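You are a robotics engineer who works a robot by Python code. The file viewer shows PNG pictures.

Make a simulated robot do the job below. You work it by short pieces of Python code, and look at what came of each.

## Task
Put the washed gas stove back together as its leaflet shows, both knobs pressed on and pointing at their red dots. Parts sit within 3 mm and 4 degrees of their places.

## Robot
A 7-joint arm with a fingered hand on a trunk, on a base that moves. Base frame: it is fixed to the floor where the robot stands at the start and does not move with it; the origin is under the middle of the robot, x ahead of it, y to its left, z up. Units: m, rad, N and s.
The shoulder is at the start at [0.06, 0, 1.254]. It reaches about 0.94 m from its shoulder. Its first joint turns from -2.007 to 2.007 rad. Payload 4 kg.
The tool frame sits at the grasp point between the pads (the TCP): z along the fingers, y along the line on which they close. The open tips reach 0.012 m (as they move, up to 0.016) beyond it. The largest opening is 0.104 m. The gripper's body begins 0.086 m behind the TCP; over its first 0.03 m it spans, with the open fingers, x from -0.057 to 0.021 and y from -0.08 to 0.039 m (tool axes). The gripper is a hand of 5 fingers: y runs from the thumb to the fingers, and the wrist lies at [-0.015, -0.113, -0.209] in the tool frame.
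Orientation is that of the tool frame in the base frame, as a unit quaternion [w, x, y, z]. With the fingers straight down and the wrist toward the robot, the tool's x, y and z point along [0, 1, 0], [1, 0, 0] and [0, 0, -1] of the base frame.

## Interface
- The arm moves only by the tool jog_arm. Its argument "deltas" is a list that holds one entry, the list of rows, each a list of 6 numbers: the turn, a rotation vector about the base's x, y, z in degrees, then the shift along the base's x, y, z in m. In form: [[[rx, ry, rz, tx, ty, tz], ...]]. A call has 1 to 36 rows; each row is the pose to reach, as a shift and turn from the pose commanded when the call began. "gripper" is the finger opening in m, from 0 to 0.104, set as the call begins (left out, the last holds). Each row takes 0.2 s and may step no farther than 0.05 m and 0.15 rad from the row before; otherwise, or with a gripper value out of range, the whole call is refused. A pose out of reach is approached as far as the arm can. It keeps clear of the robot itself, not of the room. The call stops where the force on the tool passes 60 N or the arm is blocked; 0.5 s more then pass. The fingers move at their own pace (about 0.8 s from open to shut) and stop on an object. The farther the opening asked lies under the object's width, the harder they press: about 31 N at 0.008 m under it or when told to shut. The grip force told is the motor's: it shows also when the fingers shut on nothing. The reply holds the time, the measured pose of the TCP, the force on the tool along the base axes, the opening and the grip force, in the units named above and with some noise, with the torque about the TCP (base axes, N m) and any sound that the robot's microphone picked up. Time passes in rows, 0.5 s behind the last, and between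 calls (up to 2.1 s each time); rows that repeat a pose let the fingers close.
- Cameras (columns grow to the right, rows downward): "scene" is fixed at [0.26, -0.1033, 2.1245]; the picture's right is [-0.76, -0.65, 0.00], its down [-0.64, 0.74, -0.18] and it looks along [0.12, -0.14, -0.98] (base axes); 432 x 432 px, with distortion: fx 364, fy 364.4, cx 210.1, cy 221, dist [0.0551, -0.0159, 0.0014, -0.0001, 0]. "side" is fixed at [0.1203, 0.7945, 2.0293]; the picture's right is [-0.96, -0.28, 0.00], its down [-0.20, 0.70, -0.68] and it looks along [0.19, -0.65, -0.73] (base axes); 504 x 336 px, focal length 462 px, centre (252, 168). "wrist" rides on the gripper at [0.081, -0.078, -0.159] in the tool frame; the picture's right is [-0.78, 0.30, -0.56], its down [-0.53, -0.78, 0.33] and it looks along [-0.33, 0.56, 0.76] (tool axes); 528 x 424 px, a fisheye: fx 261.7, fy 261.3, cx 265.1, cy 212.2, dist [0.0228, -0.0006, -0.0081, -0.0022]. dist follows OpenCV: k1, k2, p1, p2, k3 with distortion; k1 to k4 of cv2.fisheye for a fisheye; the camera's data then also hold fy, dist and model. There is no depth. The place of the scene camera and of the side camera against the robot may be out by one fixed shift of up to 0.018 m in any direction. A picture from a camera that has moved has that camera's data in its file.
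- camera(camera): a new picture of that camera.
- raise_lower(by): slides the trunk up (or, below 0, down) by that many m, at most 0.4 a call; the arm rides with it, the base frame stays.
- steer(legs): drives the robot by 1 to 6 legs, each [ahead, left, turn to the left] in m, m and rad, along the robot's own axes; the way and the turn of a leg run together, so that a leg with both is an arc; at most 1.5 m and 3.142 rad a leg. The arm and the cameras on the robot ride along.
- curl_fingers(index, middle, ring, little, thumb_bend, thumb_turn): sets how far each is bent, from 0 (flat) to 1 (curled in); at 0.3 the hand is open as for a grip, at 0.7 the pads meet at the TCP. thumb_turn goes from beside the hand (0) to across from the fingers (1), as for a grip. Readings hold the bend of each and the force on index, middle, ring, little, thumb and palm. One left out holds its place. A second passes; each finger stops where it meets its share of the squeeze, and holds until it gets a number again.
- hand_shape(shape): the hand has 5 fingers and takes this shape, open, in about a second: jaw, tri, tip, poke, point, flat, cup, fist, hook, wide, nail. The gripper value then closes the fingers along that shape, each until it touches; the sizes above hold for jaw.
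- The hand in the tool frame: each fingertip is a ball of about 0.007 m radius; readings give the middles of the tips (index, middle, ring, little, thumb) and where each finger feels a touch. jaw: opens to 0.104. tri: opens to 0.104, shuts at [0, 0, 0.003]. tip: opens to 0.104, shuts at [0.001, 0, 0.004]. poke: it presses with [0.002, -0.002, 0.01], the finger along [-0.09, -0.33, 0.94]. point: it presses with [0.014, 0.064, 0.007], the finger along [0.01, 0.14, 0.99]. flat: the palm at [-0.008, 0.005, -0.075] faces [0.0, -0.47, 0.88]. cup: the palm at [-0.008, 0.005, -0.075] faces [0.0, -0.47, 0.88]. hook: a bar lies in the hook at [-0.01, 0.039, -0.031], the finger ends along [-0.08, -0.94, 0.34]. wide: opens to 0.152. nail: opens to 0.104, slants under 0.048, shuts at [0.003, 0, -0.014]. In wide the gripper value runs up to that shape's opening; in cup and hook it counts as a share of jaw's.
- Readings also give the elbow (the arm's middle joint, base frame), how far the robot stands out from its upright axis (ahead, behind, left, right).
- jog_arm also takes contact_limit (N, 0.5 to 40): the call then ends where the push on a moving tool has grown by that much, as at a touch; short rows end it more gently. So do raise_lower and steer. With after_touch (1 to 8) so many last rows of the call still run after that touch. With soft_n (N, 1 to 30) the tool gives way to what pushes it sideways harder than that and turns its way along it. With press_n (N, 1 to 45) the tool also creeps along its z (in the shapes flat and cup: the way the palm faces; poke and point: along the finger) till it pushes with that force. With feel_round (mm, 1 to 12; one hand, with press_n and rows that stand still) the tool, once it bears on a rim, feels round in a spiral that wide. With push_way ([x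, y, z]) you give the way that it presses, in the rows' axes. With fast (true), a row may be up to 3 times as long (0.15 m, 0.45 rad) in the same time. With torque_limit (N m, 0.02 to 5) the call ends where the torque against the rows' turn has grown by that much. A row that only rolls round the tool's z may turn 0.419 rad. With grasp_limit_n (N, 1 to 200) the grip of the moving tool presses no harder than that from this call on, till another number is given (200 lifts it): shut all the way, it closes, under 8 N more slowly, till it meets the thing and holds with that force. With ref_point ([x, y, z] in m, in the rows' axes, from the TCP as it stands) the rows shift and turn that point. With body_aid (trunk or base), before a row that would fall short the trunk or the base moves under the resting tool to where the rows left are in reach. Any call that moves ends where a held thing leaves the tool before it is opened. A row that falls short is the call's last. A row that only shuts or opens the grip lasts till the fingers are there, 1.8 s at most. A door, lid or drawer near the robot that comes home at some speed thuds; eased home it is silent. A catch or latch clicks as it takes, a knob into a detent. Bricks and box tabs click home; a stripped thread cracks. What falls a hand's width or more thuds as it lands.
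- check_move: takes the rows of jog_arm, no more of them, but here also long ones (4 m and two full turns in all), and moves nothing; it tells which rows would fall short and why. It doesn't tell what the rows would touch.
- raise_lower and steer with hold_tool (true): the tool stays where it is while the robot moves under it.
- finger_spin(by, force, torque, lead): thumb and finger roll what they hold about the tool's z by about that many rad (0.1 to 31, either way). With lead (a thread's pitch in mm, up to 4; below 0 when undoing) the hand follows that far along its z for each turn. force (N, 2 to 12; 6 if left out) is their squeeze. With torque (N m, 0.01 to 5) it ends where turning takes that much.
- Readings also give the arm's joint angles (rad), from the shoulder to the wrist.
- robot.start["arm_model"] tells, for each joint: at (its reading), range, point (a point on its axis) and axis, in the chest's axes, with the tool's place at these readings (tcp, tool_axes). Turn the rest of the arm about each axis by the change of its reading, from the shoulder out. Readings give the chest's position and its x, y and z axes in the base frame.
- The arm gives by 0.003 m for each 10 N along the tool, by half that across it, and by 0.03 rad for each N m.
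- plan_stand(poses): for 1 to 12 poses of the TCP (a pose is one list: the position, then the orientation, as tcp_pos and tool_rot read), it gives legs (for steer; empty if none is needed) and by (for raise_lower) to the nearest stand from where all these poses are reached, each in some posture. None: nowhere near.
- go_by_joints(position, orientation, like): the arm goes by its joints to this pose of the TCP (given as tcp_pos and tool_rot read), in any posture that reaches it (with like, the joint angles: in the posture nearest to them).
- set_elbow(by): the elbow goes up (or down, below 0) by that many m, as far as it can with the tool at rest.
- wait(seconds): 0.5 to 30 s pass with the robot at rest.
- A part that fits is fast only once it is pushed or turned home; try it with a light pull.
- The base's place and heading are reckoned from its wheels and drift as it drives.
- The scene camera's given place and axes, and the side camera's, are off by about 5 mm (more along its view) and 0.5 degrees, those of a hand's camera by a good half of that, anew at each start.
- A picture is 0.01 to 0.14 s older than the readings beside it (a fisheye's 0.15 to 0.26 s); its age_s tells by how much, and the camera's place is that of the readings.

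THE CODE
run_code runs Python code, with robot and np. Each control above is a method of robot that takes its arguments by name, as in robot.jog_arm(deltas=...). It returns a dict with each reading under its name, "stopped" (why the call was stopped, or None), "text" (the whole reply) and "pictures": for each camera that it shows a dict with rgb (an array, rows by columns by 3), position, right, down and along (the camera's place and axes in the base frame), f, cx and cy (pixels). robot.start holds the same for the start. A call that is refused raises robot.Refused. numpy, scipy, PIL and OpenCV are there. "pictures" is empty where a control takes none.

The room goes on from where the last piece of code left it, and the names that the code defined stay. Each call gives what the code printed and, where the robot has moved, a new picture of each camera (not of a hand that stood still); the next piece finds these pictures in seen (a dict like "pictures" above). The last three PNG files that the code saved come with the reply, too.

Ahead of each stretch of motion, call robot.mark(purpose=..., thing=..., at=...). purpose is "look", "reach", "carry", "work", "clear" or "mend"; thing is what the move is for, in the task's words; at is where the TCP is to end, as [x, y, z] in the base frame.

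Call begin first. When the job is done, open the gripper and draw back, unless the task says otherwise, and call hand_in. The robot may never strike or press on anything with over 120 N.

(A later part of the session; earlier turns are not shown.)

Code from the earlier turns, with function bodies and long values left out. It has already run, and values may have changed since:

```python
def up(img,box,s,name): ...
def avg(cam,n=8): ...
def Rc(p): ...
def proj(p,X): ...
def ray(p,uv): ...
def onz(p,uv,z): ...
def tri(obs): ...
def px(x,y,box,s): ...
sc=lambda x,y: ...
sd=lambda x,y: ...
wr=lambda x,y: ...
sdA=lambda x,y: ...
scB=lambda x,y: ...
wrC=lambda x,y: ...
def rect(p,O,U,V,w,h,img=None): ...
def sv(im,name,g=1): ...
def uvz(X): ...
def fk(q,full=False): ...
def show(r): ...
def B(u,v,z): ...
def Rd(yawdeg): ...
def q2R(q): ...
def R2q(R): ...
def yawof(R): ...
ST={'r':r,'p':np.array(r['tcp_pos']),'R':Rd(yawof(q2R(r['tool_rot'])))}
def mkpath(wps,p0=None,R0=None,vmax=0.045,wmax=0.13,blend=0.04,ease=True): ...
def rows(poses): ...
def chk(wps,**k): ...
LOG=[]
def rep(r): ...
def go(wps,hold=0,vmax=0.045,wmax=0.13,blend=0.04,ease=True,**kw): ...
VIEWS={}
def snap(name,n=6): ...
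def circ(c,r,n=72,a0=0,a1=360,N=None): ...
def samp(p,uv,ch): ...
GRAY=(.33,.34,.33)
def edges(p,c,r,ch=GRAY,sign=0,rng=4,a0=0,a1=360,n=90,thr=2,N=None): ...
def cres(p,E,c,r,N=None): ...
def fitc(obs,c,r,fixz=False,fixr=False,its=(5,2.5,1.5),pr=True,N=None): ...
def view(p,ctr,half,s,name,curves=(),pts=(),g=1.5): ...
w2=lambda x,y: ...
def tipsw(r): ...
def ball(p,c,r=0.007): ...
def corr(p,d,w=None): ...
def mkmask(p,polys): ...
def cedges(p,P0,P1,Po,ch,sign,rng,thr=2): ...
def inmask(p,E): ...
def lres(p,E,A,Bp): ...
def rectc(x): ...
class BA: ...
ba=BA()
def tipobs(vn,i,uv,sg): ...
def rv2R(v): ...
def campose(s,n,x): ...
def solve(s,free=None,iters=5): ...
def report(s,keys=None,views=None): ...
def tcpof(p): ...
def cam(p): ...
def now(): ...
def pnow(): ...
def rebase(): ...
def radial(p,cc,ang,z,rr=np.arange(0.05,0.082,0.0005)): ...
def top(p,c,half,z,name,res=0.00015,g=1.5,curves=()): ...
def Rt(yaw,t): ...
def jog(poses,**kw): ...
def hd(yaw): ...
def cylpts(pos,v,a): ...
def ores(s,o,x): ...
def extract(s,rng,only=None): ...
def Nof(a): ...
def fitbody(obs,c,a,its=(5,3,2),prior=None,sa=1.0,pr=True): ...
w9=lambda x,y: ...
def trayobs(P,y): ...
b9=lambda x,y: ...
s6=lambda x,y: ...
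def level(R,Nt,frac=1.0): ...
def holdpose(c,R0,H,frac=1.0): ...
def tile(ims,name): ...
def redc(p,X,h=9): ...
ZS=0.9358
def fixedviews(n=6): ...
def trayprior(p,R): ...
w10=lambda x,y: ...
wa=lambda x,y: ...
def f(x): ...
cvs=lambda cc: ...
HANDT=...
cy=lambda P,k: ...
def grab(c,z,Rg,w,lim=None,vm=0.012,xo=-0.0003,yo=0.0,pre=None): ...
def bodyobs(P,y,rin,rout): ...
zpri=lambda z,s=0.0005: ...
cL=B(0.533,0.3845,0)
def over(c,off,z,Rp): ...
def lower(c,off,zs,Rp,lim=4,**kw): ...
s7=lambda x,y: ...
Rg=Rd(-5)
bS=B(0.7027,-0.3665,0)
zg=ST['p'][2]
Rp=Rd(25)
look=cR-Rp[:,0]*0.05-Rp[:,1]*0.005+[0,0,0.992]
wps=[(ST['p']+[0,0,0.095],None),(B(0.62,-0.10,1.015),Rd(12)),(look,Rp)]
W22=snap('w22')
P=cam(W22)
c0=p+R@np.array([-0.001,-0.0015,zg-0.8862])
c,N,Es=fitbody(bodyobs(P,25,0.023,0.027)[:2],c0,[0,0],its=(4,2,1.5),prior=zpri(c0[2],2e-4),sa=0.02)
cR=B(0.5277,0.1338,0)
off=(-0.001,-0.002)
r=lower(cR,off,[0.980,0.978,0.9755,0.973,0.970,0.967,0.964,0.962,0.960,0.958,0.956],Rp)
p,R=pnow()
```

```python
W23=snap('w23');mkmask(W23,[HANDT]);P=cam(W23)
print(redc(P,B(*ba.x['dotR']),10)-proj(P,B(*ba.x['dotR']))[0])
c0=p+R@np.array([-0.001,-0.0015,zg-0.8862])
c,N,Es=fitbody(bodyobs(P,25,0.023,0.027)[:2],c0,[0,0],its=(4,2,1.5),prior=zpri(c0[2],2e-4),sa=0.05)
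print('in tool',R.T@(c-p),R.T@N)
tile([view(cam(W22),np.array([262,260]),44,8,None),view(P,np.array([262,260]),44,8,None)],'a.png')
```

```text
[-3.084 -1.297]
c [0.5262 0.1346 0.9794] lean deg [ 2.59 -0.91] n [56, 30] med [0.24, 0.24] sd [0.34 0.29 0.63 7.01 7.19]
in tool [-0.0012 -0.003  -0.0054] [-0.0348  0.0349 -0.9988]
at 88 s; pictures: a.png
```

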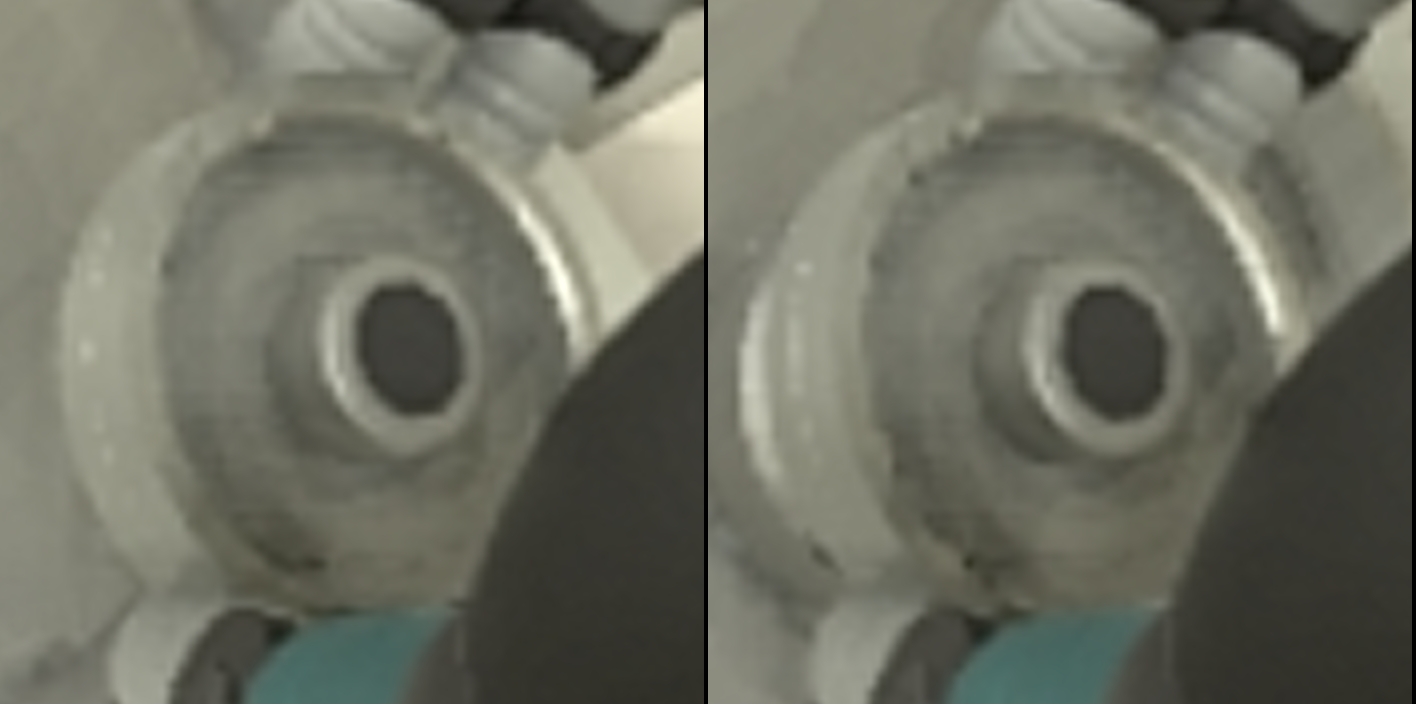

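```python
r=lower(cR,(-0.001,-0.0024),[0.9738,0.972,0.970,0.967,0.964,0.962,0.960,0.958,0.956],Rp,lim=5);p,R=pnow()
print('stem off mm',1e3*uvz(p+R@np.array([*off,0.0233])-cR)[0][:2],'rim z',p[2]+0.8862-zg)
```

```text
t 90.5 stop: stopped in row 9: the force on the tool changed by as much as was asked; the commanded pose now lies on the row's line, as far along as the tool got | uvz [0.5311 0.1368 0.9632] yaw 24.6 tilt [ 0.06 -0.15] err mm [1.6 1.1 7.2]
   F [0.3 3.5 0.1] T [0.01 0.01 0.  ] w 0.0435 gf 15.9 ff [7.7, 9.3, 0.0, 0.0, 15.7, 0.0] q [-0.497, 0.918, 0.187, 1.681, 1.138, -0.246, -1.077]
   >> touch: [[0.0071, 0.0229, 0.0043], [-0.0081, 0.0243, 0.0043], -, -, [0.0011, -0.029, 0.003]]
   >> joints allow a turn about the tool's z of: [5.76, -3.316]
   >> stopped in row 9: the force on the tool changed by as much as was asked; the commanded pose now lies on the row's line, as far along as the tool got
now [0.5306 0.1366 0.9641] yaw 24.59 tilt [0.02 0.12] err [0. 0. 0.]
stem off mm [1.5009 1.1486] rim z 0.9686757244650603
at 91 s; pictures: scene, wrist, side
```

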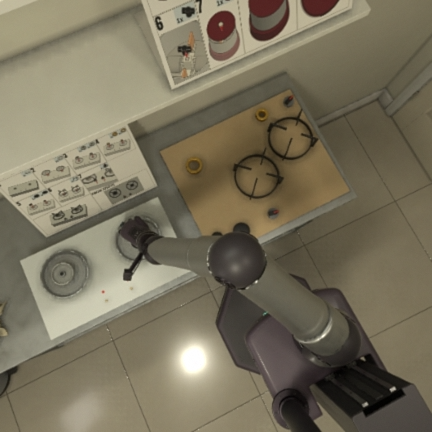

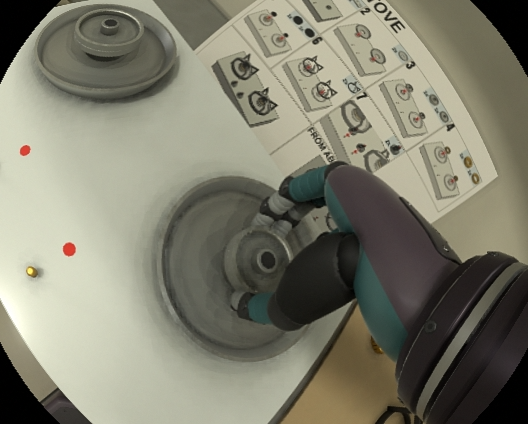

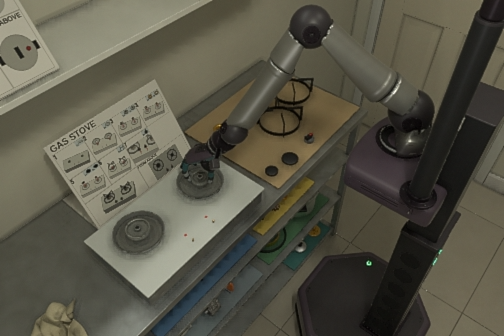

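```python
def release(w,thing,nxt=None,lift=0.035):
    p0,R0=ST['p'].copy(),ST['R'].copy()
    robot.mark(purpose='clear',thing=thing,at=(p0+[0,0,lift]).tolist())
    return jog([(p0,R0),(p0+[0,0,0.002],R0),(p0+[0,0,0.016],R0),(p0+[0,0,lift],R0)],gripper=w)
r=release(0.07,'small burner body')
rL=B(0.6939,-0.1462,0);Rg=Rd(20)
robot.mark(purpose='reach',thing='large brass ring',at=(rL+[0,0,0.873]).tolist())
wps=[(B(0.575,0.06,1.015),Rd(24)),(B(0.685,-0.125,0.97),Rg),(rL+[0,0,0.898],Rg)]
chk(wps+[(rL+[0,0,0.873],Rg)])
r=go(wps,blend=0.04,gripper=0.078,hold=3);p,R=pnow();print(r['fingertips'])
W24=snap('w24');mkmask(W24,[HANDT]);P=cam(W24)
BLU=(0,0,1)
c,rr,Es=fitc([(P,dict(ch=BLU,sign=1,a0=-70,a1=50))],rL+[0,0,0.872],0.029,fixz=True,its=(3,2))
c2,r2,Es=fitc([(P,dict(ch=GRAY,sign=1))],rL+[0,0,0.8725],0.0195,fixz=True,its=(3,2))
c3,r3,Es=fitc([(P,dict(ch=BLU,sign=1,a0=80,a1=220))],rL+[0,0,0.859],0.029,fixz=True,its=(3,2))
view(P,rL+[0,0,.868],(55,55),10,'a.png',[circ(c,rr),circ(c2,r2),circ(c3,r3)],g=1.7);
```

```text
t 92.6 stop: None | uvz [0.5295 0.1341 0.9985] yaw 24.6 tilt [ 0.13 -0.3 ] err mm [-1.1 -2.5 -0.6]
   F [-0.  -1.3 -0.3] T [-0.01 -0.02 -0.03] w 0.0711 gf 0.2 ff [0.1, 0.2, 0.1, 0.0, 0.1, 0.0] q [-0.597, 0.822, 0.051, 1.707, 1.386, -0.152, -1.251]
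   >> joints allow a turn about the tool's z of: [5.76, -3.316]
every row is in reach
fingertips at the last pose, as now bent (base frame): [[0.63, -0.393, 0.87], [0.629, -0.411, 0.87], [0.579, -0.425, 0.929], [0.578, -0.436, 0.936], [0.544, -0.398, 0.871]]
t 95.9 stop: None | uvz [ 0.6969 -0.1469  0.8982] yaw 20.1 tilt [0.09 0.21] err mm [ 3.  -0.7  0.2]
   F [ 1.  -0.4 -0.9] T [ 0.03 -0.03 -0.01] w 0.0783 gf 0.0 ff [0.0, 0.1, 0.1, 0.1, 0.1, 0.1] q [0.129, 1.192, 0.202, 1.326, 1.162, 0.099, -1.599]
   >> mean force: [0.09, -0.1, 0.14]
   >> joints allow a turn about the tool's z of: [2.269, -1.396]
now [ 0.695  -0.1471  0.8982] yaw 20.06 tilt [-0.06  0.27] err [0. 0. 0.]
[[0.0089, 0.0465, 0.0042], [-0.0094, 0.046, 0.0035], [-0.0255, -0.0076, -0.0548], [-0.036, -0.0077, -0.062], [0.0, -0.0476, 0.0026]]
c [ 0.6958 -0.1467  0.872 ] r 0.0274 n [89] med 0.24
c [ 0.6932 -0.1469  0.8725] r 0.0206 n [90] med 0.15
c [ 0.6935 -0.147   0.859 ] r 0.0297 n [90] med 0.12
a.png origin (184, 210) scale 10
at 96 s; pictures: scene, wrist, side, a.png
```

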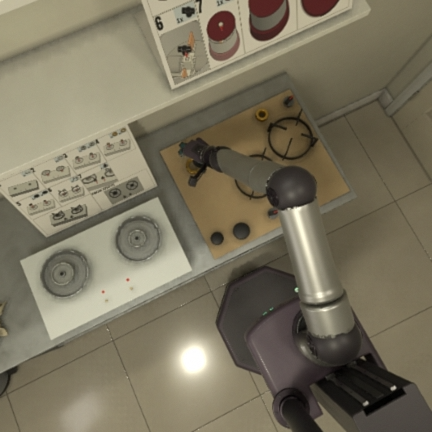

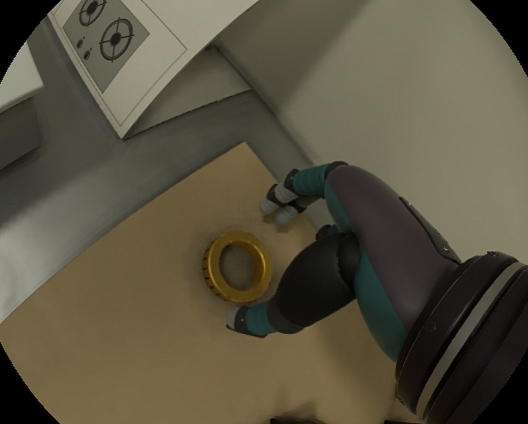

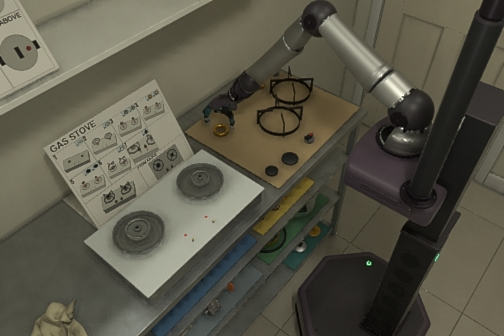

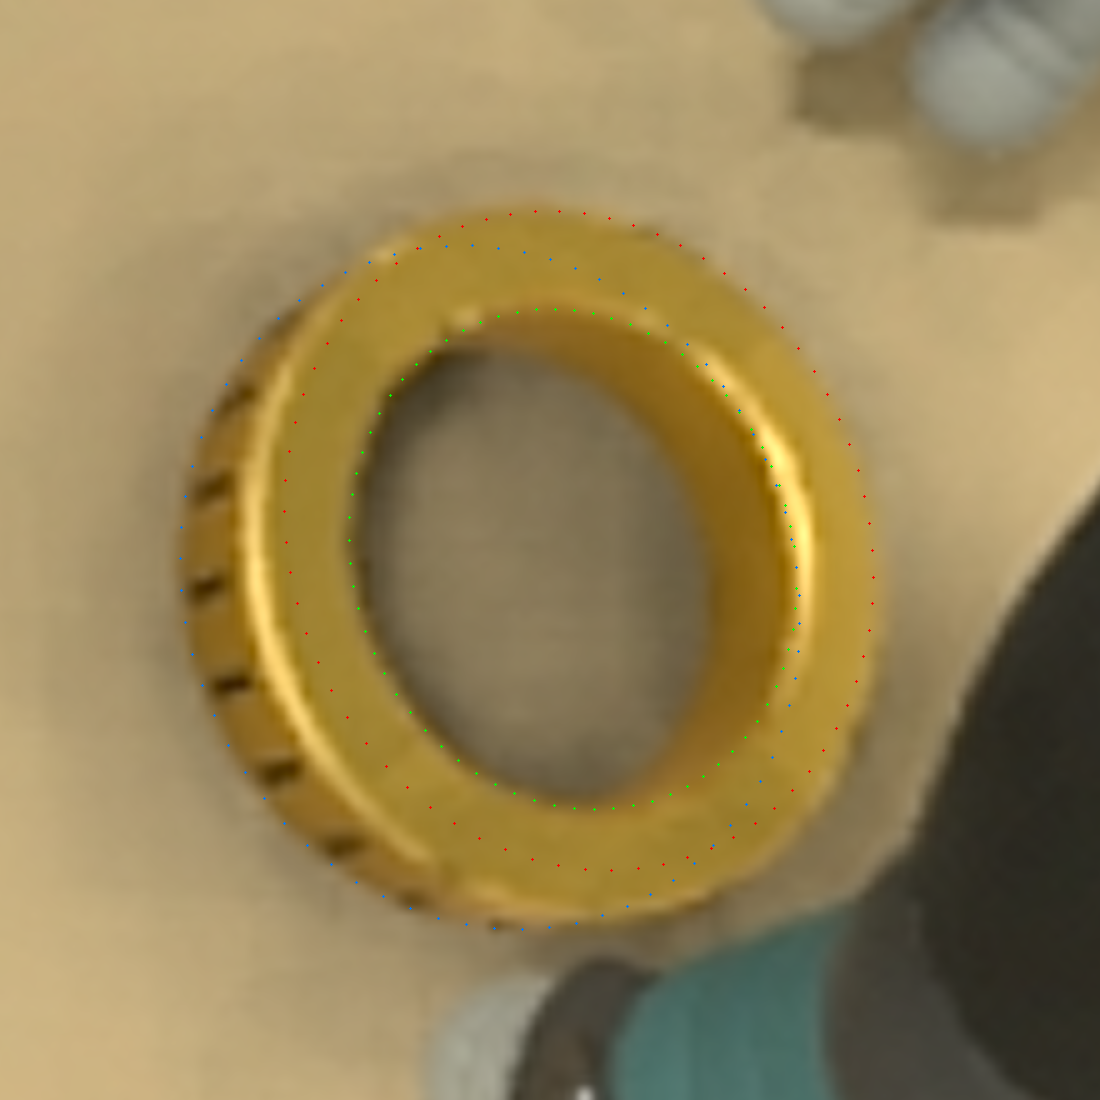

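```python
rL=B(0.6935,-0.147,0)
r=grab(rL,0.8735,Rg,0.042,lim=12,pre=0.012,yo=-0.0012,vm=0.009)
assert min(r['finger forces'][i] for i in(0,1,4))>2.5
zg=ST['p'][2];W25=snap('w25');mkmask(W25,[HANDT])
Rp=Rd(45)
robot.mark(purpose='carry',thing='large brass ring',at=(cL+[0,0,0.98]).tolist())
look=cL-Rp[:,0]*0.06-Rp[:,1]*0.01+[0,0,0.997]
wps=[(ST['p']+[0,0,0.10],None),(B(0.62,0.02,1.015),Rd(30)),(look,Rp)]
r=go(wps,blend=0.05,hold=4);p,R=pnow();print(r['fingertips'])
W26=snap('w26');mkmask(W26,[HANDT]);P=cam(W26)
print(redc(P,B(*ba.x['dotL']),10)-proj(P,B(*ba.x['dotL']))[0])
cbl,N,Es=fitbody([(P,0.0303,0,0,270,GRAY,1),(P,0.0061,0.004,0,360,GRAY,1,30)],cL+[0,0,0.9677],[0,0],its=(3,2,1.5),prior=zpri(0.9677,1e-3),sa=1e-4)
view(P,np.array([220,245]),(90,70),7,'a.png',[circ(cbl,0.0303)],g=1.5);
```

```text
t 97.0 stop: None | uvz [ 0.6958 -0.1438  0.8741] yaw 20.1 tilt [0.09 0.21] err mm [1.3 2.5 0.6]
   F [ 0.2 -0.  -0.7] T [0.01 0.02 0.  ] w 0.0783 gf 0.1 ff [0.0, 0.0, 0.1, 0.0, 0.1, 0.1] q [0.178, 1.258, 0.29, 1.302, 1.14, 0.038, -1.655]
   >> joints allow a turn about the tool's z of: [2.269, -1.396]
now [ 0.6929 -0.1428  0.8749] yaw 20.11 tilt [-0.01  0.26] err [0. 0. 0.]
Traceback (most recent call last):
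  File "code57", line 3, in <module>
    r=grab(rL,0.8735,Rg,0.042,lim=12,pre=0.012,yo=-0.0012,vm=0.009)
  File "code45", line 6, in grab
    assert r['stopped'] is None and np.linalg.norm(p-pg)<0.004 and max(r['finger forces'])<1.5
           ^^^^^^^^^^^^^^^^^^^^^^^^^^^^^^^^^^^^^^^^^^^^^^^^^^^^^^^^^^^^^^^^^^^^^^^^^^^^^^^^^^^
AssertionError
at 97 s; pictures: scene, wrist, side
```

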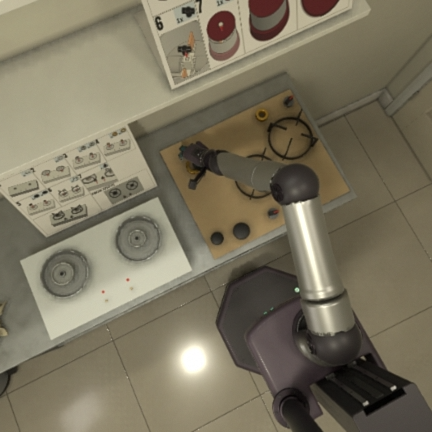

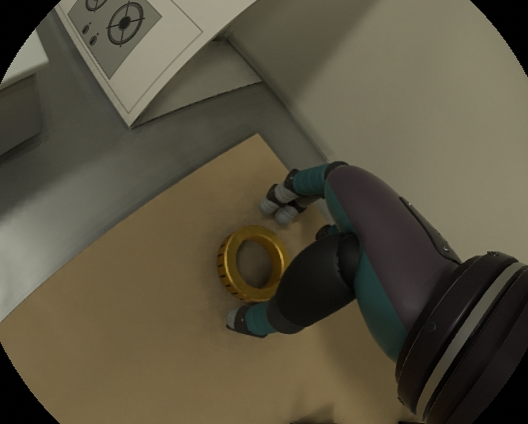

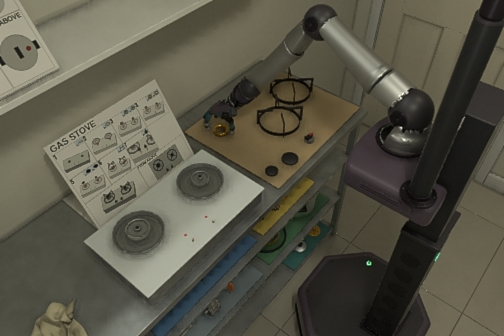

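```python
def jog(poses,**kw):
    r=robot.jog_arm(deltas=[rows(poses)],**kw);ST['p'],ST['R']=poses[-1][0].copy(),poses[-1][1].copy()
    rep(r);LOG.append(r)
    if r['stopped'] is not None or 'touch in row' in r['text'] or 'press_n' in kw or 'soft_n' in kw: rebase()
    return r
def look(name,mask=HANDT,n=6):
    W=snap(name,n);mkmask(W,[mask]);p,R=tcpof(W);print('view',name,'cmd-meas mm',np.round(1e3*uvz(ST['p']-p)[0],1))
    ST['p'],ST['R']=p.copy(),R.copy();return cam(W),p,R
def grab(c,z,Rg,w,lim=None,vm=0.012,xo=-0.0003,yo=-0.0012,pre=None):
    pg=c*[1,1,0]+[0,0,z]-Rg@np.array([xo,yo,0])
    r=go(([(pg+[0,0,pre],Rg)] if pre else [])+[(pg,Rg)],vmax=vm,blend=0.008)
    assert r['stopped'] is None and max(r['finger forces'])<1.5
    kw={} if lim is None else dict(grasp_limit_n=lim)
    r=jog([(pg,Rg)]*3,gripper=w,**kw);print(r['fingertips']);return r
pg=rL+[0,0,0.8735]-Rg@np.array([-0.0003,-0.0012,0]);ST['p'],ST['R']=pg.copy(),Rg.copy()
r=jog([(pg+[0,0,-0.0004],Rg)]*3,gripper=0.042,grasp_limit_n=12);print(r['fingertips']);pnow()
assert min(r['finger forces'][i] for i in(0,1,4))>2.5
zg=ST['p'][2];W25=snap('w25');mkmask(W25,[HANDT])
Rp=Rd(45)
robot.mark(purpose='carry',thing='large brass ring',at=(cL+[0,0,0.98]).tolist())
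lk=cL-Rp[:,0]*0.06-Rp[:,1]*0.01+[0,0,0.997]
wps=[(ST['p']+[0,0,0.10],None),(B(0.62,0.02,1.015),Rd(30)),(lk,Rp)]
r=go(wps,blend=0.05,hold=4);print(r['fingertips'])
P,p,R=look('w26')
print(redc(P,B(*ba.x['dotL']),10)-proj(P,B(*ba.x['dotL']))[0])
cbl,N,Es=fitbody([(P,0.0303,0,0,270,GRAY,1),(P,0.0061,0.004,0,360,GRAY,1,30)],cL+[0,0,0.9677],[0,0],its=(3,2,1.5),prior=zpri(0.9677,1e-3),sa=1e-4)
view(P,np.array([220,245]),(90,70),7,'a.png',[circ(cbl,0.0303)],g=1.5);
```

```text
t 98.7 stop: None | uvz [ 0.6955 -0.1441  0.8737] yaw 20.1 tilt [0.09 0.21] err mm [1.  2.2 0.6]
   F [0.3 0.7 0.3] T [ 0.02 -0.01  0.  ] w 0.0498 gf 11.5 ff [5.2, 6.3, 0.1, 0.0, 11.1, 0.0] q [0.176, 1.262, 0.288, 1.297, 1.14, 0.042, -1.653]
   >> mean force: [-0.4, 0.3, 0.1]
   >> touch: [[0.0071, 0.0257, 0.0037], [-0.0085, 0.0267, 0.004], -, -, [0.0003, -0.03, 0.0032]]
   >> joints allow a turn about the tool's z of: [2.269, -1.396]
[[0.0095, 0.0299, 0.0048], [-0.0086, 0.0307, 0.0049], [-0.0254, -0.0071, -0.0612], [-0.0364, -0.0079, -0.0677], [0.0012, -0.0352, 0.0037]]
now [ 0.696  -0.1453  0.8734] yaw 20.06 tilt [0.01 0.33] err [1.5 1.  0.3]
t 103.4 stop: None | uvz [0.5688 0.3386 0.9967] yaw 45.1 tilt [0.27 0.18] err mm [ 0.4  3.6 -0.3]
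   F [ 0.1 -0.2 -2.3] T [0.03 0.01 0.02] w 0.0491 gf 12.7 ff [4.9, 7.0, 0.1, 0.0, 11.6, 0.1] q [-1.03, 1.23, -0.522, 0.953, 0.89, 0.463, -0.487]
   >> mean force: [0.05, 0.17, -1.42]
   >> touch: [[0.0087, 0.026, 0.0044], [-0.0075, 0.0276, 0.004], -, -, [0.0003, -0.0293, 0.0034]]
   >> joints allow a turn about the tool's z of: [1.222, -1.047]
[[0.0095, 0.0299, 0.0048], [-0.0086, 0.0307, 0.0049], [-0.0245, -0.0035, -0.0663], [-0.0369, -0.0057, -0.0712], [0.0001, -0.035, 0.0034]]
view w26 cmd-meas mm [ 1.  -2.3  0.4]
[-0.3969  0.9562]
c [0.5331 0.383  0.9682] lean deg [0. 0.] n [67, 30] med [0.36, 0.37] sd [0.12 0.06 0.32 0.1  0.1 ]
a.png origin (130, 175) scale 7
at 103 s; pictures: scene, wrist, side, a.png
```

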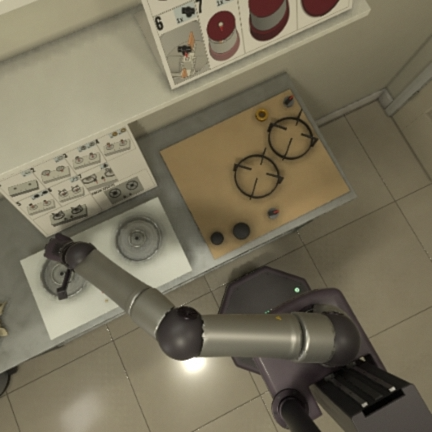

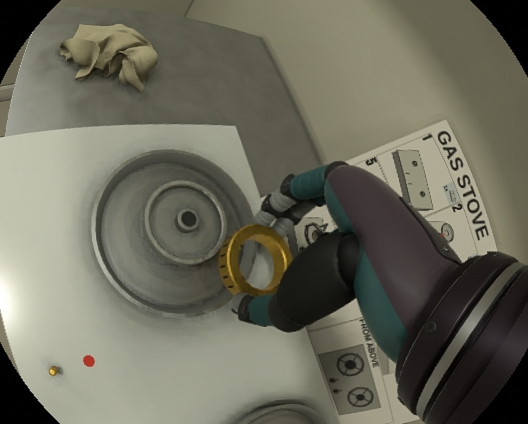

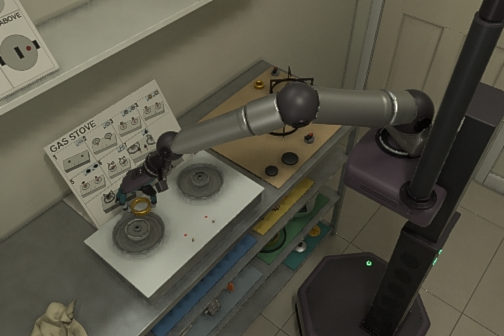

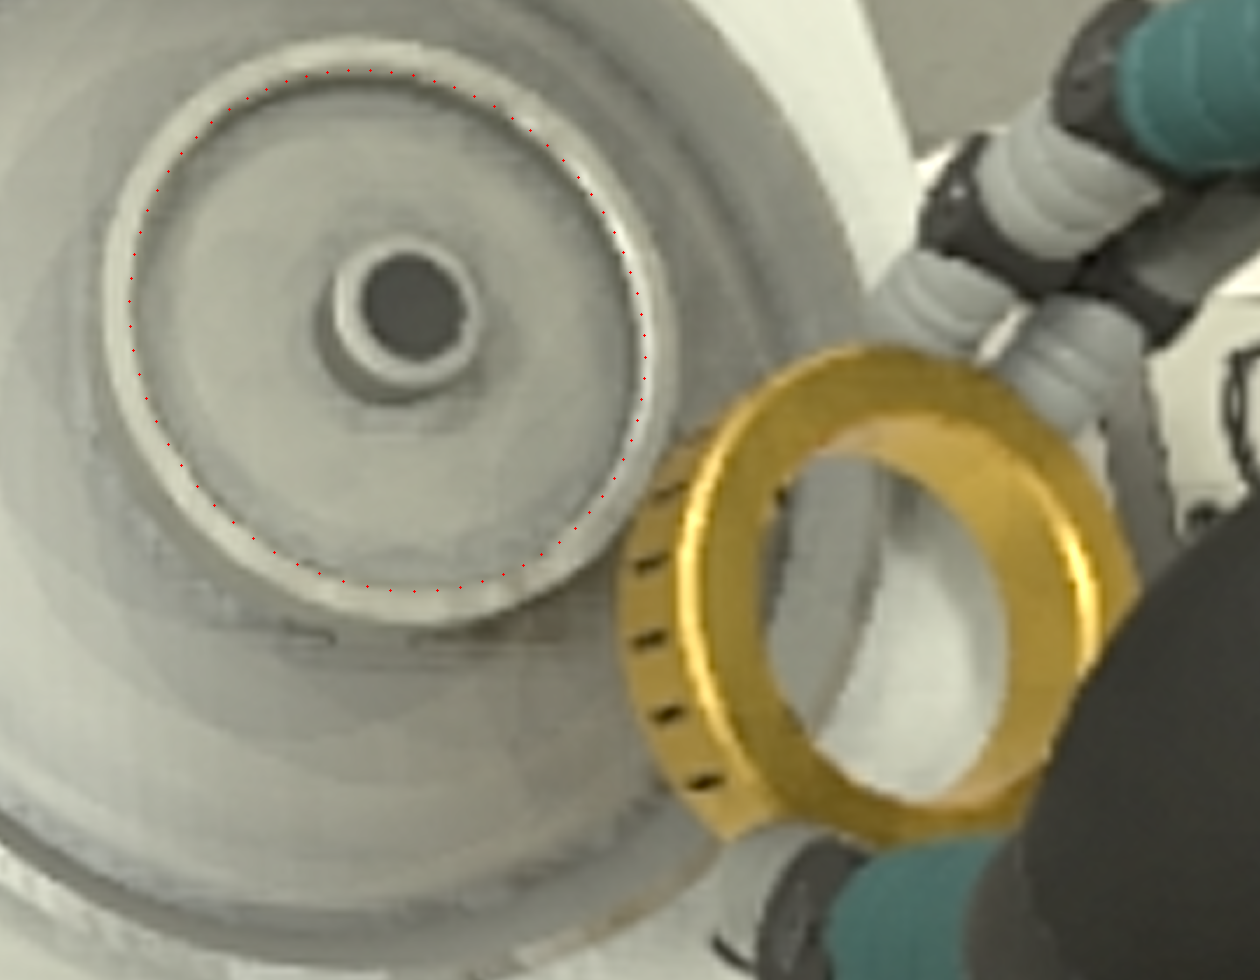

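```python
def ringobs(P,y,ro,ri,ch=(1,0,-1)):
    return [(P,ro-0.0003,-0.0006,y-70,y+30,ch,-1),(P,ro,-0.0136,y+85,y+190,ch,-1),(P,ri,-0.0003,y+75,y+195,ch,1),(P,ri,-0.0138,y-95,y+10,ch,1)]
def ringcv(c,N,ro,ri): return [circ(c,ro,N=N),circ(c-0.0138*N,ro,N=N),circ(c,ri,N=N),circ(c-0.0138*N,ri,N=N)]
P24=cam(W24)
for ro,ri in((0.0294,0.0200),(0.029,0.0198),(0.0297,0.0203)):
    c,N,Es=fitbody(ringobs(P24,20,ro,ri),rL+[0,0,0.8725],[0,0],its=(2,1.5),prior=zpri(0.8725,2e-4),sa=0.1)
c0=p+R@np.array([-0.0003,-0.0012,zg-0.8725])
c,N,Es=fitbody(ringobs(P,45,0.0294,0.02),c0,[0,0],its=(5,3,1.5),prior=zpri(c0[2],3e-4),sa=0.1)
HR=(R.T@(c-0.014*N-p),R.T@N);print('top',R.T@(c-p),'bottom',HR)
view(P,c,(50,50),11,'a.png',ringcv(c,N,0.0294,0.02),Es,g=1.5);
```

```text
c [ 0.6932 -0.1466  0.8725] lean deg [-1.92  0.73] n [25, 23, 30, 26] med [0.13, 0.35, 0.13, 0.11] sd [0.1  0.09 0.18 3.86 5.49]
c [ 0.6923 -0.1462  0.874 ] lean deg [-2.3   0.85] n [25, 23, 30, 26] med [0.13, 0.31, 0.15, 0.11] sd [0.16 0.16 0.41 5.01 5.56]
c [ 0.6935 -0.1468  0.8723] lean deg [-0.83  0.44] n [25, 22, 30, 26] med [0.12, 0.37, 0.1, 0.1] sd [0.13 0.12 0.3  3.94 4.82]
c [0.568  0.3342 0.996 ] lean deg [-0.97 -0.13] n [21, 21, 30, 26] med [0.13, 0.13, 0.12, 0.12] sd [0.14 0.08 0.24 2.98 4.51]
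top [-0.0026 -0.0017  0.0006] bottom (array([-0.0028, -0.0016,  0.0146]), array([ 0.0102, -0.0117, -0.9999]))
a.png origin (212, 212) scale 11
at 103 s; pictures: a.png
```

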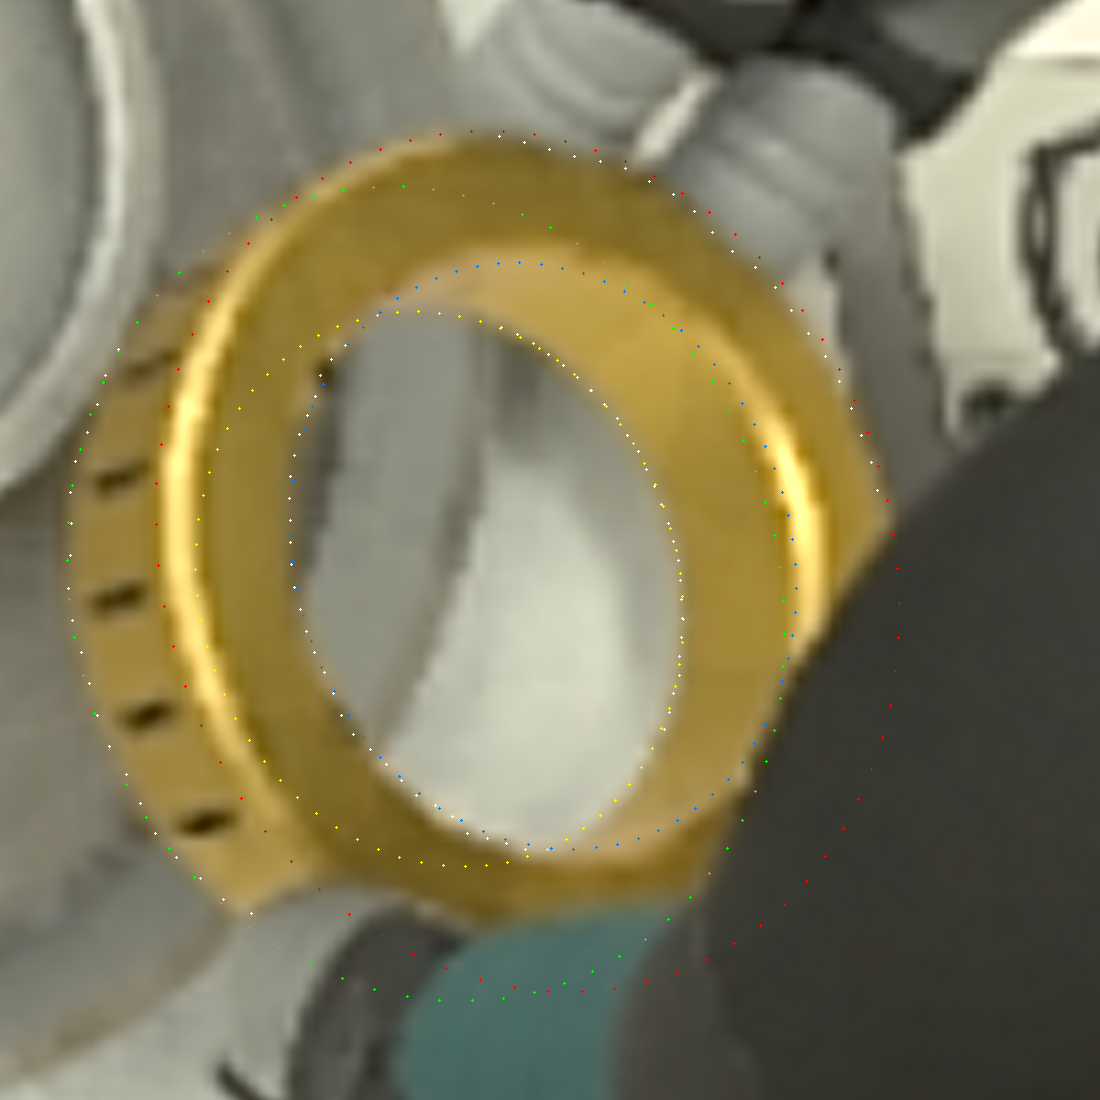

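```python
off=HR[0][:2]
r=go([(over(cbl,off,0.995,Rp),Rp),(over(cbl,off,0.9855,Rp),Rp)],vmax=0.02,blend=0.008,hold=3)
P,p,R=look('w27')
c,N,Es=fitbody(ringobs(P,45,0.0294,0.02),p+R@(HR[0]+0.014*HR[1]),[0,0],its=(3,1.5),prior=zpri(p[2]-0.0006,3e-4),sa=0.1)
cb2,N2,Es2=fitbody([(P,0.0342,-0.0005,105,215,GRAY,0),(P,0.0061,0.004,0,360,GRAY,1,30)],cbl,[0,0],its=(2,1.5),prior=zpri(cbl[2],2e-4),sa=1e-4)
print('ring bottom - recess mm',1e3*uvz(c-0.014*N-cb2)[0])
view(P,c,(60,55),10,'a.png',[circ(cb2,0.0342),circ(cb2,0.0303),circ(cb2+[0,0,.004],0.0061),circ(c-0.0138*N,0.0294,N=N)],Es2,g=1.5);
```

```text
t 105.1 stop: None | uvz [0.5327 0.3856 0.9881] yaw 44.9 tilt [ 0.11 -0.02] err mm [ 0.4 -0.4  2.6]
   F [ 0.3  0.3 -1.4] T [-0.03  0.02  0.04] w 0.0491 gf 11.9 ff [5.0, 6.9, 0.0, 0.0, 11.6, 0.1] q [-1.14, 1.3, -0.623, 0.871, 0.883, 0.496, -0.321]
   >> mean force: [-0.21, 0.15, -1.31]
   >> touch: [[0.0081, 0.0266, 0.0043], [-0.0073, 0.0268, 0.0043], -, -, [0.0004, -0.0297, 0.0024]]
   >> joints allow a turn about the tool's z of: [1.047, -0.873]
view w27 cmd-meas mm [-0.4  0.4 -1.9]
c [0.5335 0.3827 0.9865] lean deg [-1.07 -0.13] n [21, 21, 30, 26] med [0.13, 0.13, 0.13, 0.12] sd [0.18 0.09 0.31 3.42 4.63]
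c [0.5347 0.385  0.9669] lean deg [ 0. -0.] n [17, 22] med [0.4, 0.16] sd [0.36 0.12 0.61 0.1  0.1 ]
ring bottom - recess mm [-0.9982 -2.2403  5.6705]
a.png origin (202, 207) scale 10
at 105 s; pictures: scene, wrist, side, a.png
```

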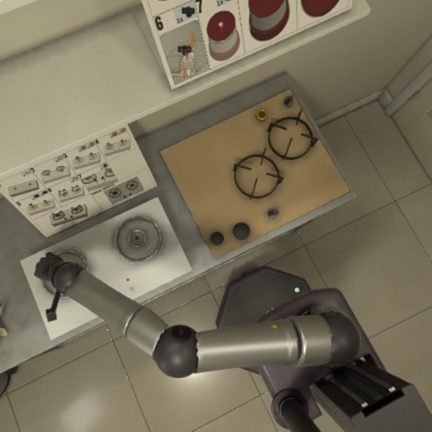

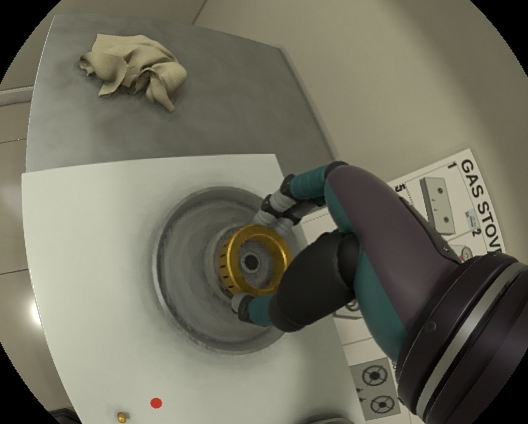

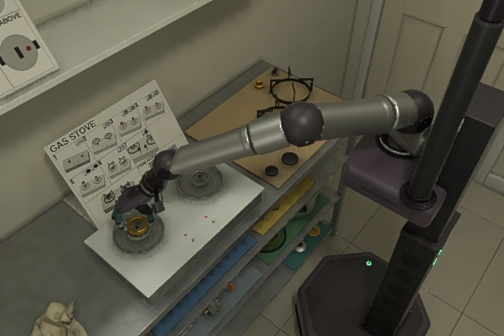

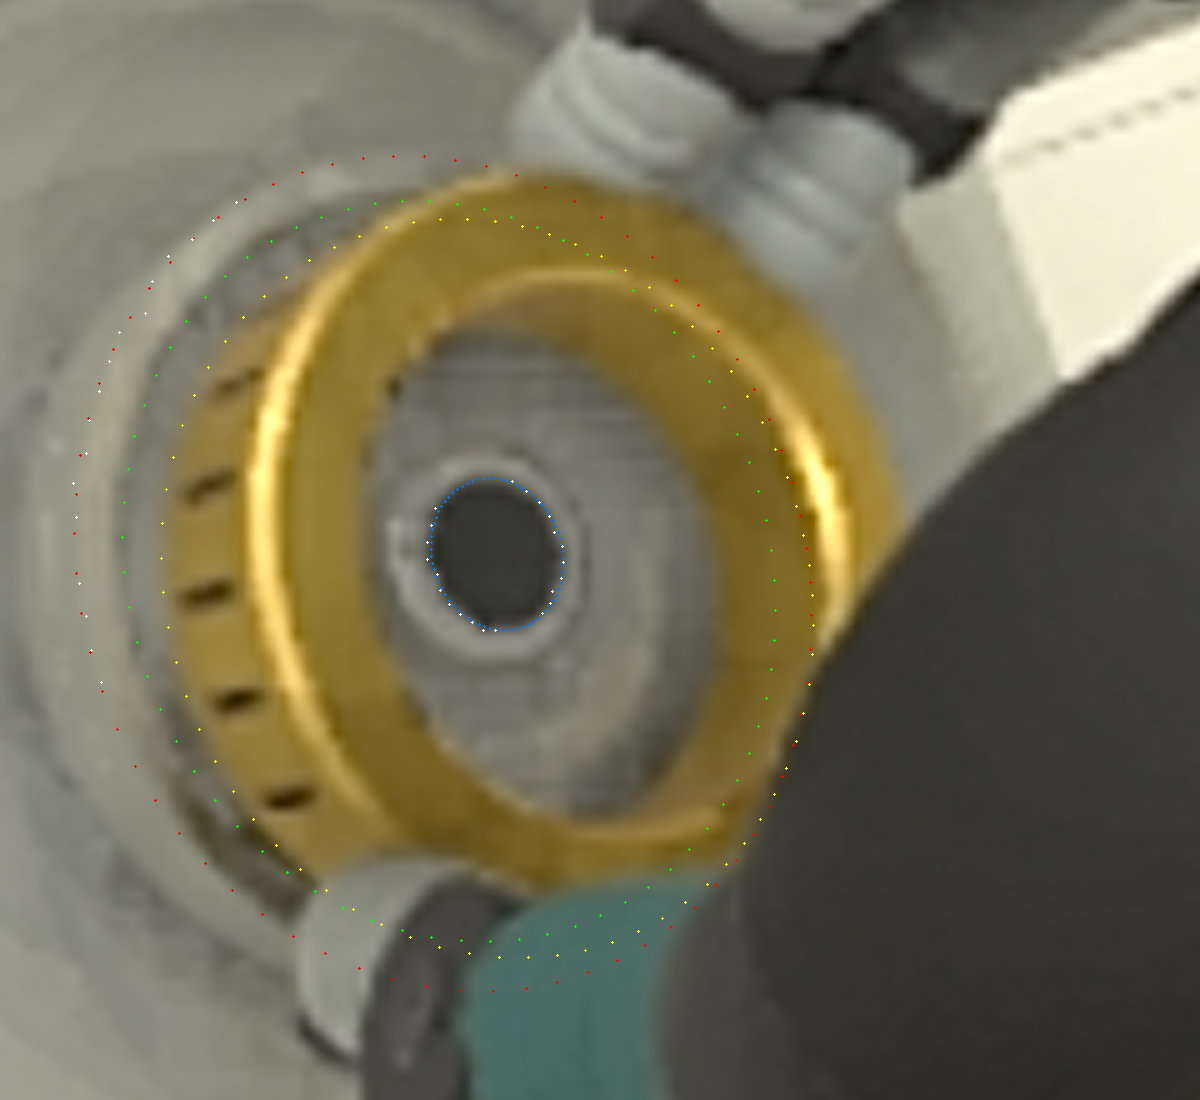

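```python
def redc_ok(p,X,h=10):
    c=proj(p,X)[0]
    if not(h+1<c[0]<526-h and h+1<c[1]<422-h) or not inmask(p,c[None])[0]: return None
    x0,y0=int(c[0]),int(c[1]);im=p['f32'][y0-h:y0+h+1,x0-h:x0+h+1]
    return redc(p,X,h) if (im[...,0]-im[...,1]).max()>40 else None
def reg(name,lines=((2,(.03,.97)),(3,(.03,.97)),(1,(.03,.97)),(0,(.03,.97))),extra=(),free=(),sr=0.0015,st=0.0009,pr=True):
    W=VIEWS[name]
    for o in ba.obs: o['frozen']=True
    ba.obs=[o for o in ba.obs if o['v']!=name]
    ba.addview(name,W,'wrist',sr,st);P=ba.cam(name)
    for k in('dotR','dotL'):
        e=redc_ok(P,B(*ba.x[k]))
        if e is not None: ba.obs.append(dict(t='pt',k=k,v=name,E=e[None],sg=.15))
    for i,a in lines: ba.obs.append(dict(t='line',k='stove',i=i,v=name,ch=GRAY,s=-1,a=a,n=24,sg=.8))
    for o in extra: ba.obs.append(dict(o,v=name))
    for rng in(3,1.5): ba.extract(rng,only=[name]);ba.solve(free=['v'+name]+list(free),iters=3)
    if pr: ba.report(keys=['v'+name]+list(free),views=[name])
    return ba.cam(name)
ba.par('bossL',[.5335,.3842,.972,.0061],.1);ba.par('recL',[.5335,.3842,.968,.0303],.1)
ba.extra.append((lambda x,c:(x['bossL'][:3]-x['recL'][:3]-[0,0,.004])/np.array([1e-4,1e-4,4e-4]),['bossL','recL']))
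LL=((2,(.03,.97)),(3,(.03,.5)),(1,(.85,.98)))
reg('w20',LL,[dict(t='circ',k='boreL',ch=GRAY,s=1)])
reg('w26',LL,[dict(t='circ',k='bossL',ch=GRAY,s=1,n=24),dict(t='circ',k='recL',ch=GRAY,s=1,a=(0,270))],['bossL','recL'])
reg('w27',LL,[dict(t='circ',k='bossL',ch=GRAY,s=1,n=24)],['bossL','recL'])
ba.par('recL22',[0],1)
reg('w22',((1,(.4,.97)),(0,(.5,.97))),[dict(t='circ',k='bossL',ch=GRAY,s=1,n=12),dict(t='circ',k='recL',ch=GRAY,s=1),dict(t='circ',k='boreR',ch=GRAY,s=1)],['bossL','recL'])
ba.solve(iters=3);ba.report(keys=['wrist','stove','dotL','dotR','boreL','boreR','bossL','recL','vw20','vw22','vw26','vw27'])
Q=ba.cam('w27');Q['mask']=P['mask']
c,N,Es=fitbody(ringobs(Q,45,0.0294,0.02),c,[0,0],its=(3,1.5),prior=zpri(p[2]+ba.x['vw27'][5]-0.0006,3e-4),sa=0.1)
print('ring bottom - recess mm',1e3*(uvz(c-0.014*N)[0]-ba.x['recL'][:3]))
```

```text
w20 dotL  3 -0.04/0.29 | w20 stove 2 23 -0.01/0.09 | w20 stove 1 24 -0.24/0.24 | w20 boreL  40 0.17/0.29 | 
vw20 [-0.4 -0.6 -0.3 -1.2 -0.4  0. ] [1.3 1.2 1.  0.3 0.3 0.4]
w26 dotL  3 -0.00/0.04 | w26 stove 2 23 -0.01/0.12 | w26 stove 1 24 0.02/0.10 | w26 bossL  24 -0.00/0.11 | w26 recL  40 -0.04/0.25 | 
vw26 [ 0.2 -0.   1.1  0.6  0.3 -0.7] [1.3 1.3 1.1 0.3 0.3 0.3]
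bossL [ 517.   373.9 1010.8    4.8] [ 7.5  4.4 17.5  0.6]
recL [ 516.9  373.9 1006.7   23.8] [ 7.5  4.4 17.8  2.9]
w27 dotL  3 0.01/0.02 | w27 stove 2 24 0.01/0.15 | w27 stove 3 2 0.29/0.49 | w27 stove 1 6 0.12/0.12 | w27 bossL  10 0.04/0.26 | 
vw27 [-0.3  0.5 -0.4 -0.4 -1.1 -0.7] [1.3 1.2 1.2 0.3 0.3 0.2]
bossL [ 515.   372.7 1015.5    4.7] [0.3 0.2 0.6 0.1]
recL [ 514.9  372.8 1011.5   23. ] [0.3 0.2 0.7 0.1]
w22 dotR  3 -0.01/0.08 | w22 stove 1 21 0.12/0.23 | w22 stove 0 5 -0.40/0.40 | w22 recL  3 1.18/1.18 | w22 boreR  35 0.12/0.26 | 
vw22 [-0.3  0.1  0.3  0.5  0.8 -0.8] [1.3 1.2 1.1 0.3 0.3 0.3]
bossL [ 515.   372.8 1015.3    4.7] [0.2 0.1 0.3 0.1]
recL [ 515.   372.8 1011.2   23.1] [0.2 0.1 0.4 0.1]
wrist [-2.1  2.4  0.4  0.1  1.5  2.3] [0.7 0.8 0.6 0.3 0.3 0.5]
stove [499.5 259.5 135.2 239.5 -21.7 935.7] [0.5 0.4 0.2 0.2 1.  0.4]
dotL [429.9 303.4 936.1] [0.5 0.4 0.4]
dotR [427.9 219.3 936.2] [0.5 0.4 0.4]
boreL [533.4 384.5 952.8  16.1] [0.6 0.4 0.4 0.1]
boreR [527.8 134.4 953.3  12.2] [0.5 0.4 0.4 0.1]
bossL [ 515.2  372.9 1015.3    4.7] [0.6 0.4 0.6 0.1]
recL [ 515.1  372.9 1011.3   23.1] [0.6 0.4 0.6 0.1]
vw20 [-0.4 -0.1  0.1  0.1 -0.4 -0.5] [1.3 1.3 1.1 0.5 0.4 0.4]
vw22 [-0.2  0.4  0.3  0.5  0.6 -0.5] [1.3 1.3 1.2 0.4 0.4 0.4]
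vw26 [ 0.2  0.   0.6  0.6  0.3 -0.5] [1.2 1.2 1.1 0.4 0.4 0.4]
vw27 [-0.5  0.5 -0.4 -0.4 -0.9 -0.5] [1.3 1.2 1.2 0.4 0.4 0.4]
c [0.5334 0.3816 0.9861] lean deg [-1.05 -0.04] n [21, 21, 30, 26] med [0.13, 0.15, 0.13, 0.12] sd [0.18 0.09 0.31 3.39 4.64]
ring bottom - recess mm [ 18.5107   8.6576 -39.2132]
at 105 s; pictures: none, as the robot has not moved
```

```python
ba.par('bossL',[.5335,.3842,.972,.0061],[.01,.01,.001,.0002]);ba.par('recL',[.5335,.3842,.968,.0303],[.01,.01,.001,.0003])
for o in ba.obs: o['frozen']=o['k'] not in('bossL','recL')
for rng in(4,2): ba.extract(rng);ba.solve(free=['bossL','recL','vw22','vw26','vw27'],iters=3)
ba.solve(iters=2);ba.report(keys=['wrist','boreL','boreR','bossL','recL','vw20','vw22','vw26','vw27'],views=['w26','w27'])
Q=ba.cam('w27');Q['mask']=P['mask']
c,N,Es=fitbody(ringobs(Q,45,0.0294,0.02),c,[0,0],its=(3,1.5),prior=zpri(p[2]+ba.x['vw27'][5]-0.0006,3e-4),sa=0.1)
dd=uvz(c-0.014*N)[0]-ba.x['recL'][:3];print('ring bottom - recess mm',1e3*dd)
```

```text
w26 dotL  3 -0.02/0.02 | w26 stove 2 23 0.04/0.16 | w26 stove 1 24 -0.03/0.09 | w26 bossL  24 0.07/0.24 | w26 recL  40 0.10/0.26 | w27 dotL  3 0.01/0.01 | w27 stove 2 24 0.01/0.13 | w27 stove 3 2 0.30/0.49 | w27 stove 1 6 0.13/0.13 | w27 bossL  24 0.00/0.06 | 
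wrist [-1.9  2.3  0.4  0.2  1.5  2.2] [0.7 0.8 0.6 0.3 0.3 0.5]
boreL [533.4 384.5 952.8  16.1] [0.6 0.4 0.4 0.1]
boreR [527.7 134.4 953.4  12.2] [0.5 0.4 0.4 0.1]
bossL [533.6 383.8 971.8   6.1] [0.6 0.4 0.5 0.1]
recL [533.5 383.8 967.5  30.2] [0.5 0.4 0.5 0.1]
vw20 [-0.4 -0.1  0.1  0.2 -0.4 -0.5] [1.3 1.3 1.1 0.4 0.4 0.4]
vw22 [ 0.1 -0.2  1.1  0.3  0.5 -0.4] [1.2 1.2 1.  0.4 0.4 0.4]
vw26 [-0.1  0.   0.9  0.6  0.5 -0.5] [1.3 1.2 1.1 0.4 0.4 0.4]
vw27 [-0.1  0.4 -1.  -0.4 -1.  -0.4] [1.3 1.2 1.1 0.4 0.4 0.4]
c [0.5334 0.3814 0.9862] lean deg [-1.02 -0.08] n [21, 21, 30, 26] med [0.15, 0.14, 0.12, 0.11] sd [0.17 0.09 0.3  3.3  4.65]
ring bottom - recess mm [ 0.1875 -2.3342  4.6333]
at 105 s; pictures: none, as the robot has not moved
```

```python
p0=ST['p'].copy();d=B(-0.0001,0.0023,0)
ps=[(p0+d+[0,0,-z],Rp) for z in(0.0005,0.002,0.0035,0.005,0.0062,0.0074,0.0086,0.0098,0.011,0.012)]
r=jog(ps,contact_limit=3.5);print('sunk mm',1e3*(p0[2]-ST['p'][2]),1e3*(p0[2]-r['tcp_pos'][2]))
W28=snap('w28');mkmask(W28,[HANDT]);Q=reg('w28',LL,[dict(t='circ',k='bossL',ch=GRAY,s=1,n=24)],sr=0.003,st=0.002)
pq,Rq=tcpof(W28)
c,N,Es=fitbody(ringobs(Q,45,0.0294,0.02),pq+ba.x['vw28'][3:]+Rq@(HR[0]+0.014*HR[1]),[0,0],its=(3,1.5),prior=zpri(pq[2]+ba.x['vw28'][5]-0.0006,3e-4),sa=0.1)
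print('ring bottom - recess mm',1e3*(uvz(c-0.014*N)[0]-ba.x['recL'][:3]))
rc=B(*ba.x['recL'][:3])
view(Q,c,(60,55),10,'a.png',[circ(rc,0.0342),circ(rc,0.0303)],g=1.5);
```

```text
t 107.5 stop: stopped in row 9: the force on the tool changed by as much as was asked; the commanded pose now lies on the row's line, as far along as the tool got | uvz [0.5341 0.3887 0.9797] yaw 44.9 tilt [0.25 0.07] err mm [1.6 0.7 4.3]
   F [ 0.2 -0.5  0.4] T [ 0.05 -0.06  0.01] w 0.0492 gf 11.6 ff [4.9, 8.9, 0.0, 0.0, 11.8, 0.1] q [-1.138, 1.325, -0.623, 0.846, 0.876, 0.492, -0.304]
   >> touch: [[0.0067, 0.025, 0.0038], [-0.0095, 0.0264, 0.0057], -, -, [-0.0003, -0.0317, 0.0026]]
   >> joints allow a turn about the tool's z of: [0.873, -0.873]
   >> stopped in row 9: the force on the tool changed by as much as was asked; the commanded pose now lies on the row's line, as far along as the tool got
sunk mm 8.707724122887894 7.749925445513117
w28 dotL  3 -0.02/0.04 | w28 stove 2 24 0.02/0.14 | w28 stove 3 4 -0.06/0.56 | w28 stove 1 5 0.26/0.26 | w28 bossL  24 -0.01/0.12 | 
vw28 [ 1.1 -1.4 -1.3 -0.6 -0.2 -0.3] [2.  1.8 1.2 0.4 0.4 0.2]
c [0.5347 0.3844 0.9764] lean deg [-3.11 -0.08] n [21, 19, 30, 26] med [0.15, 0.97, 0.16, 0.19] sd [0.29 0.15 0.49 4.71 5.73]
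ring bottom - recess mm [ 1.9878  0.6136 -5.1019]
a.png origin (202, 207) scale 10
at 108 s; pictures: scene, wrist, side, a.png
```

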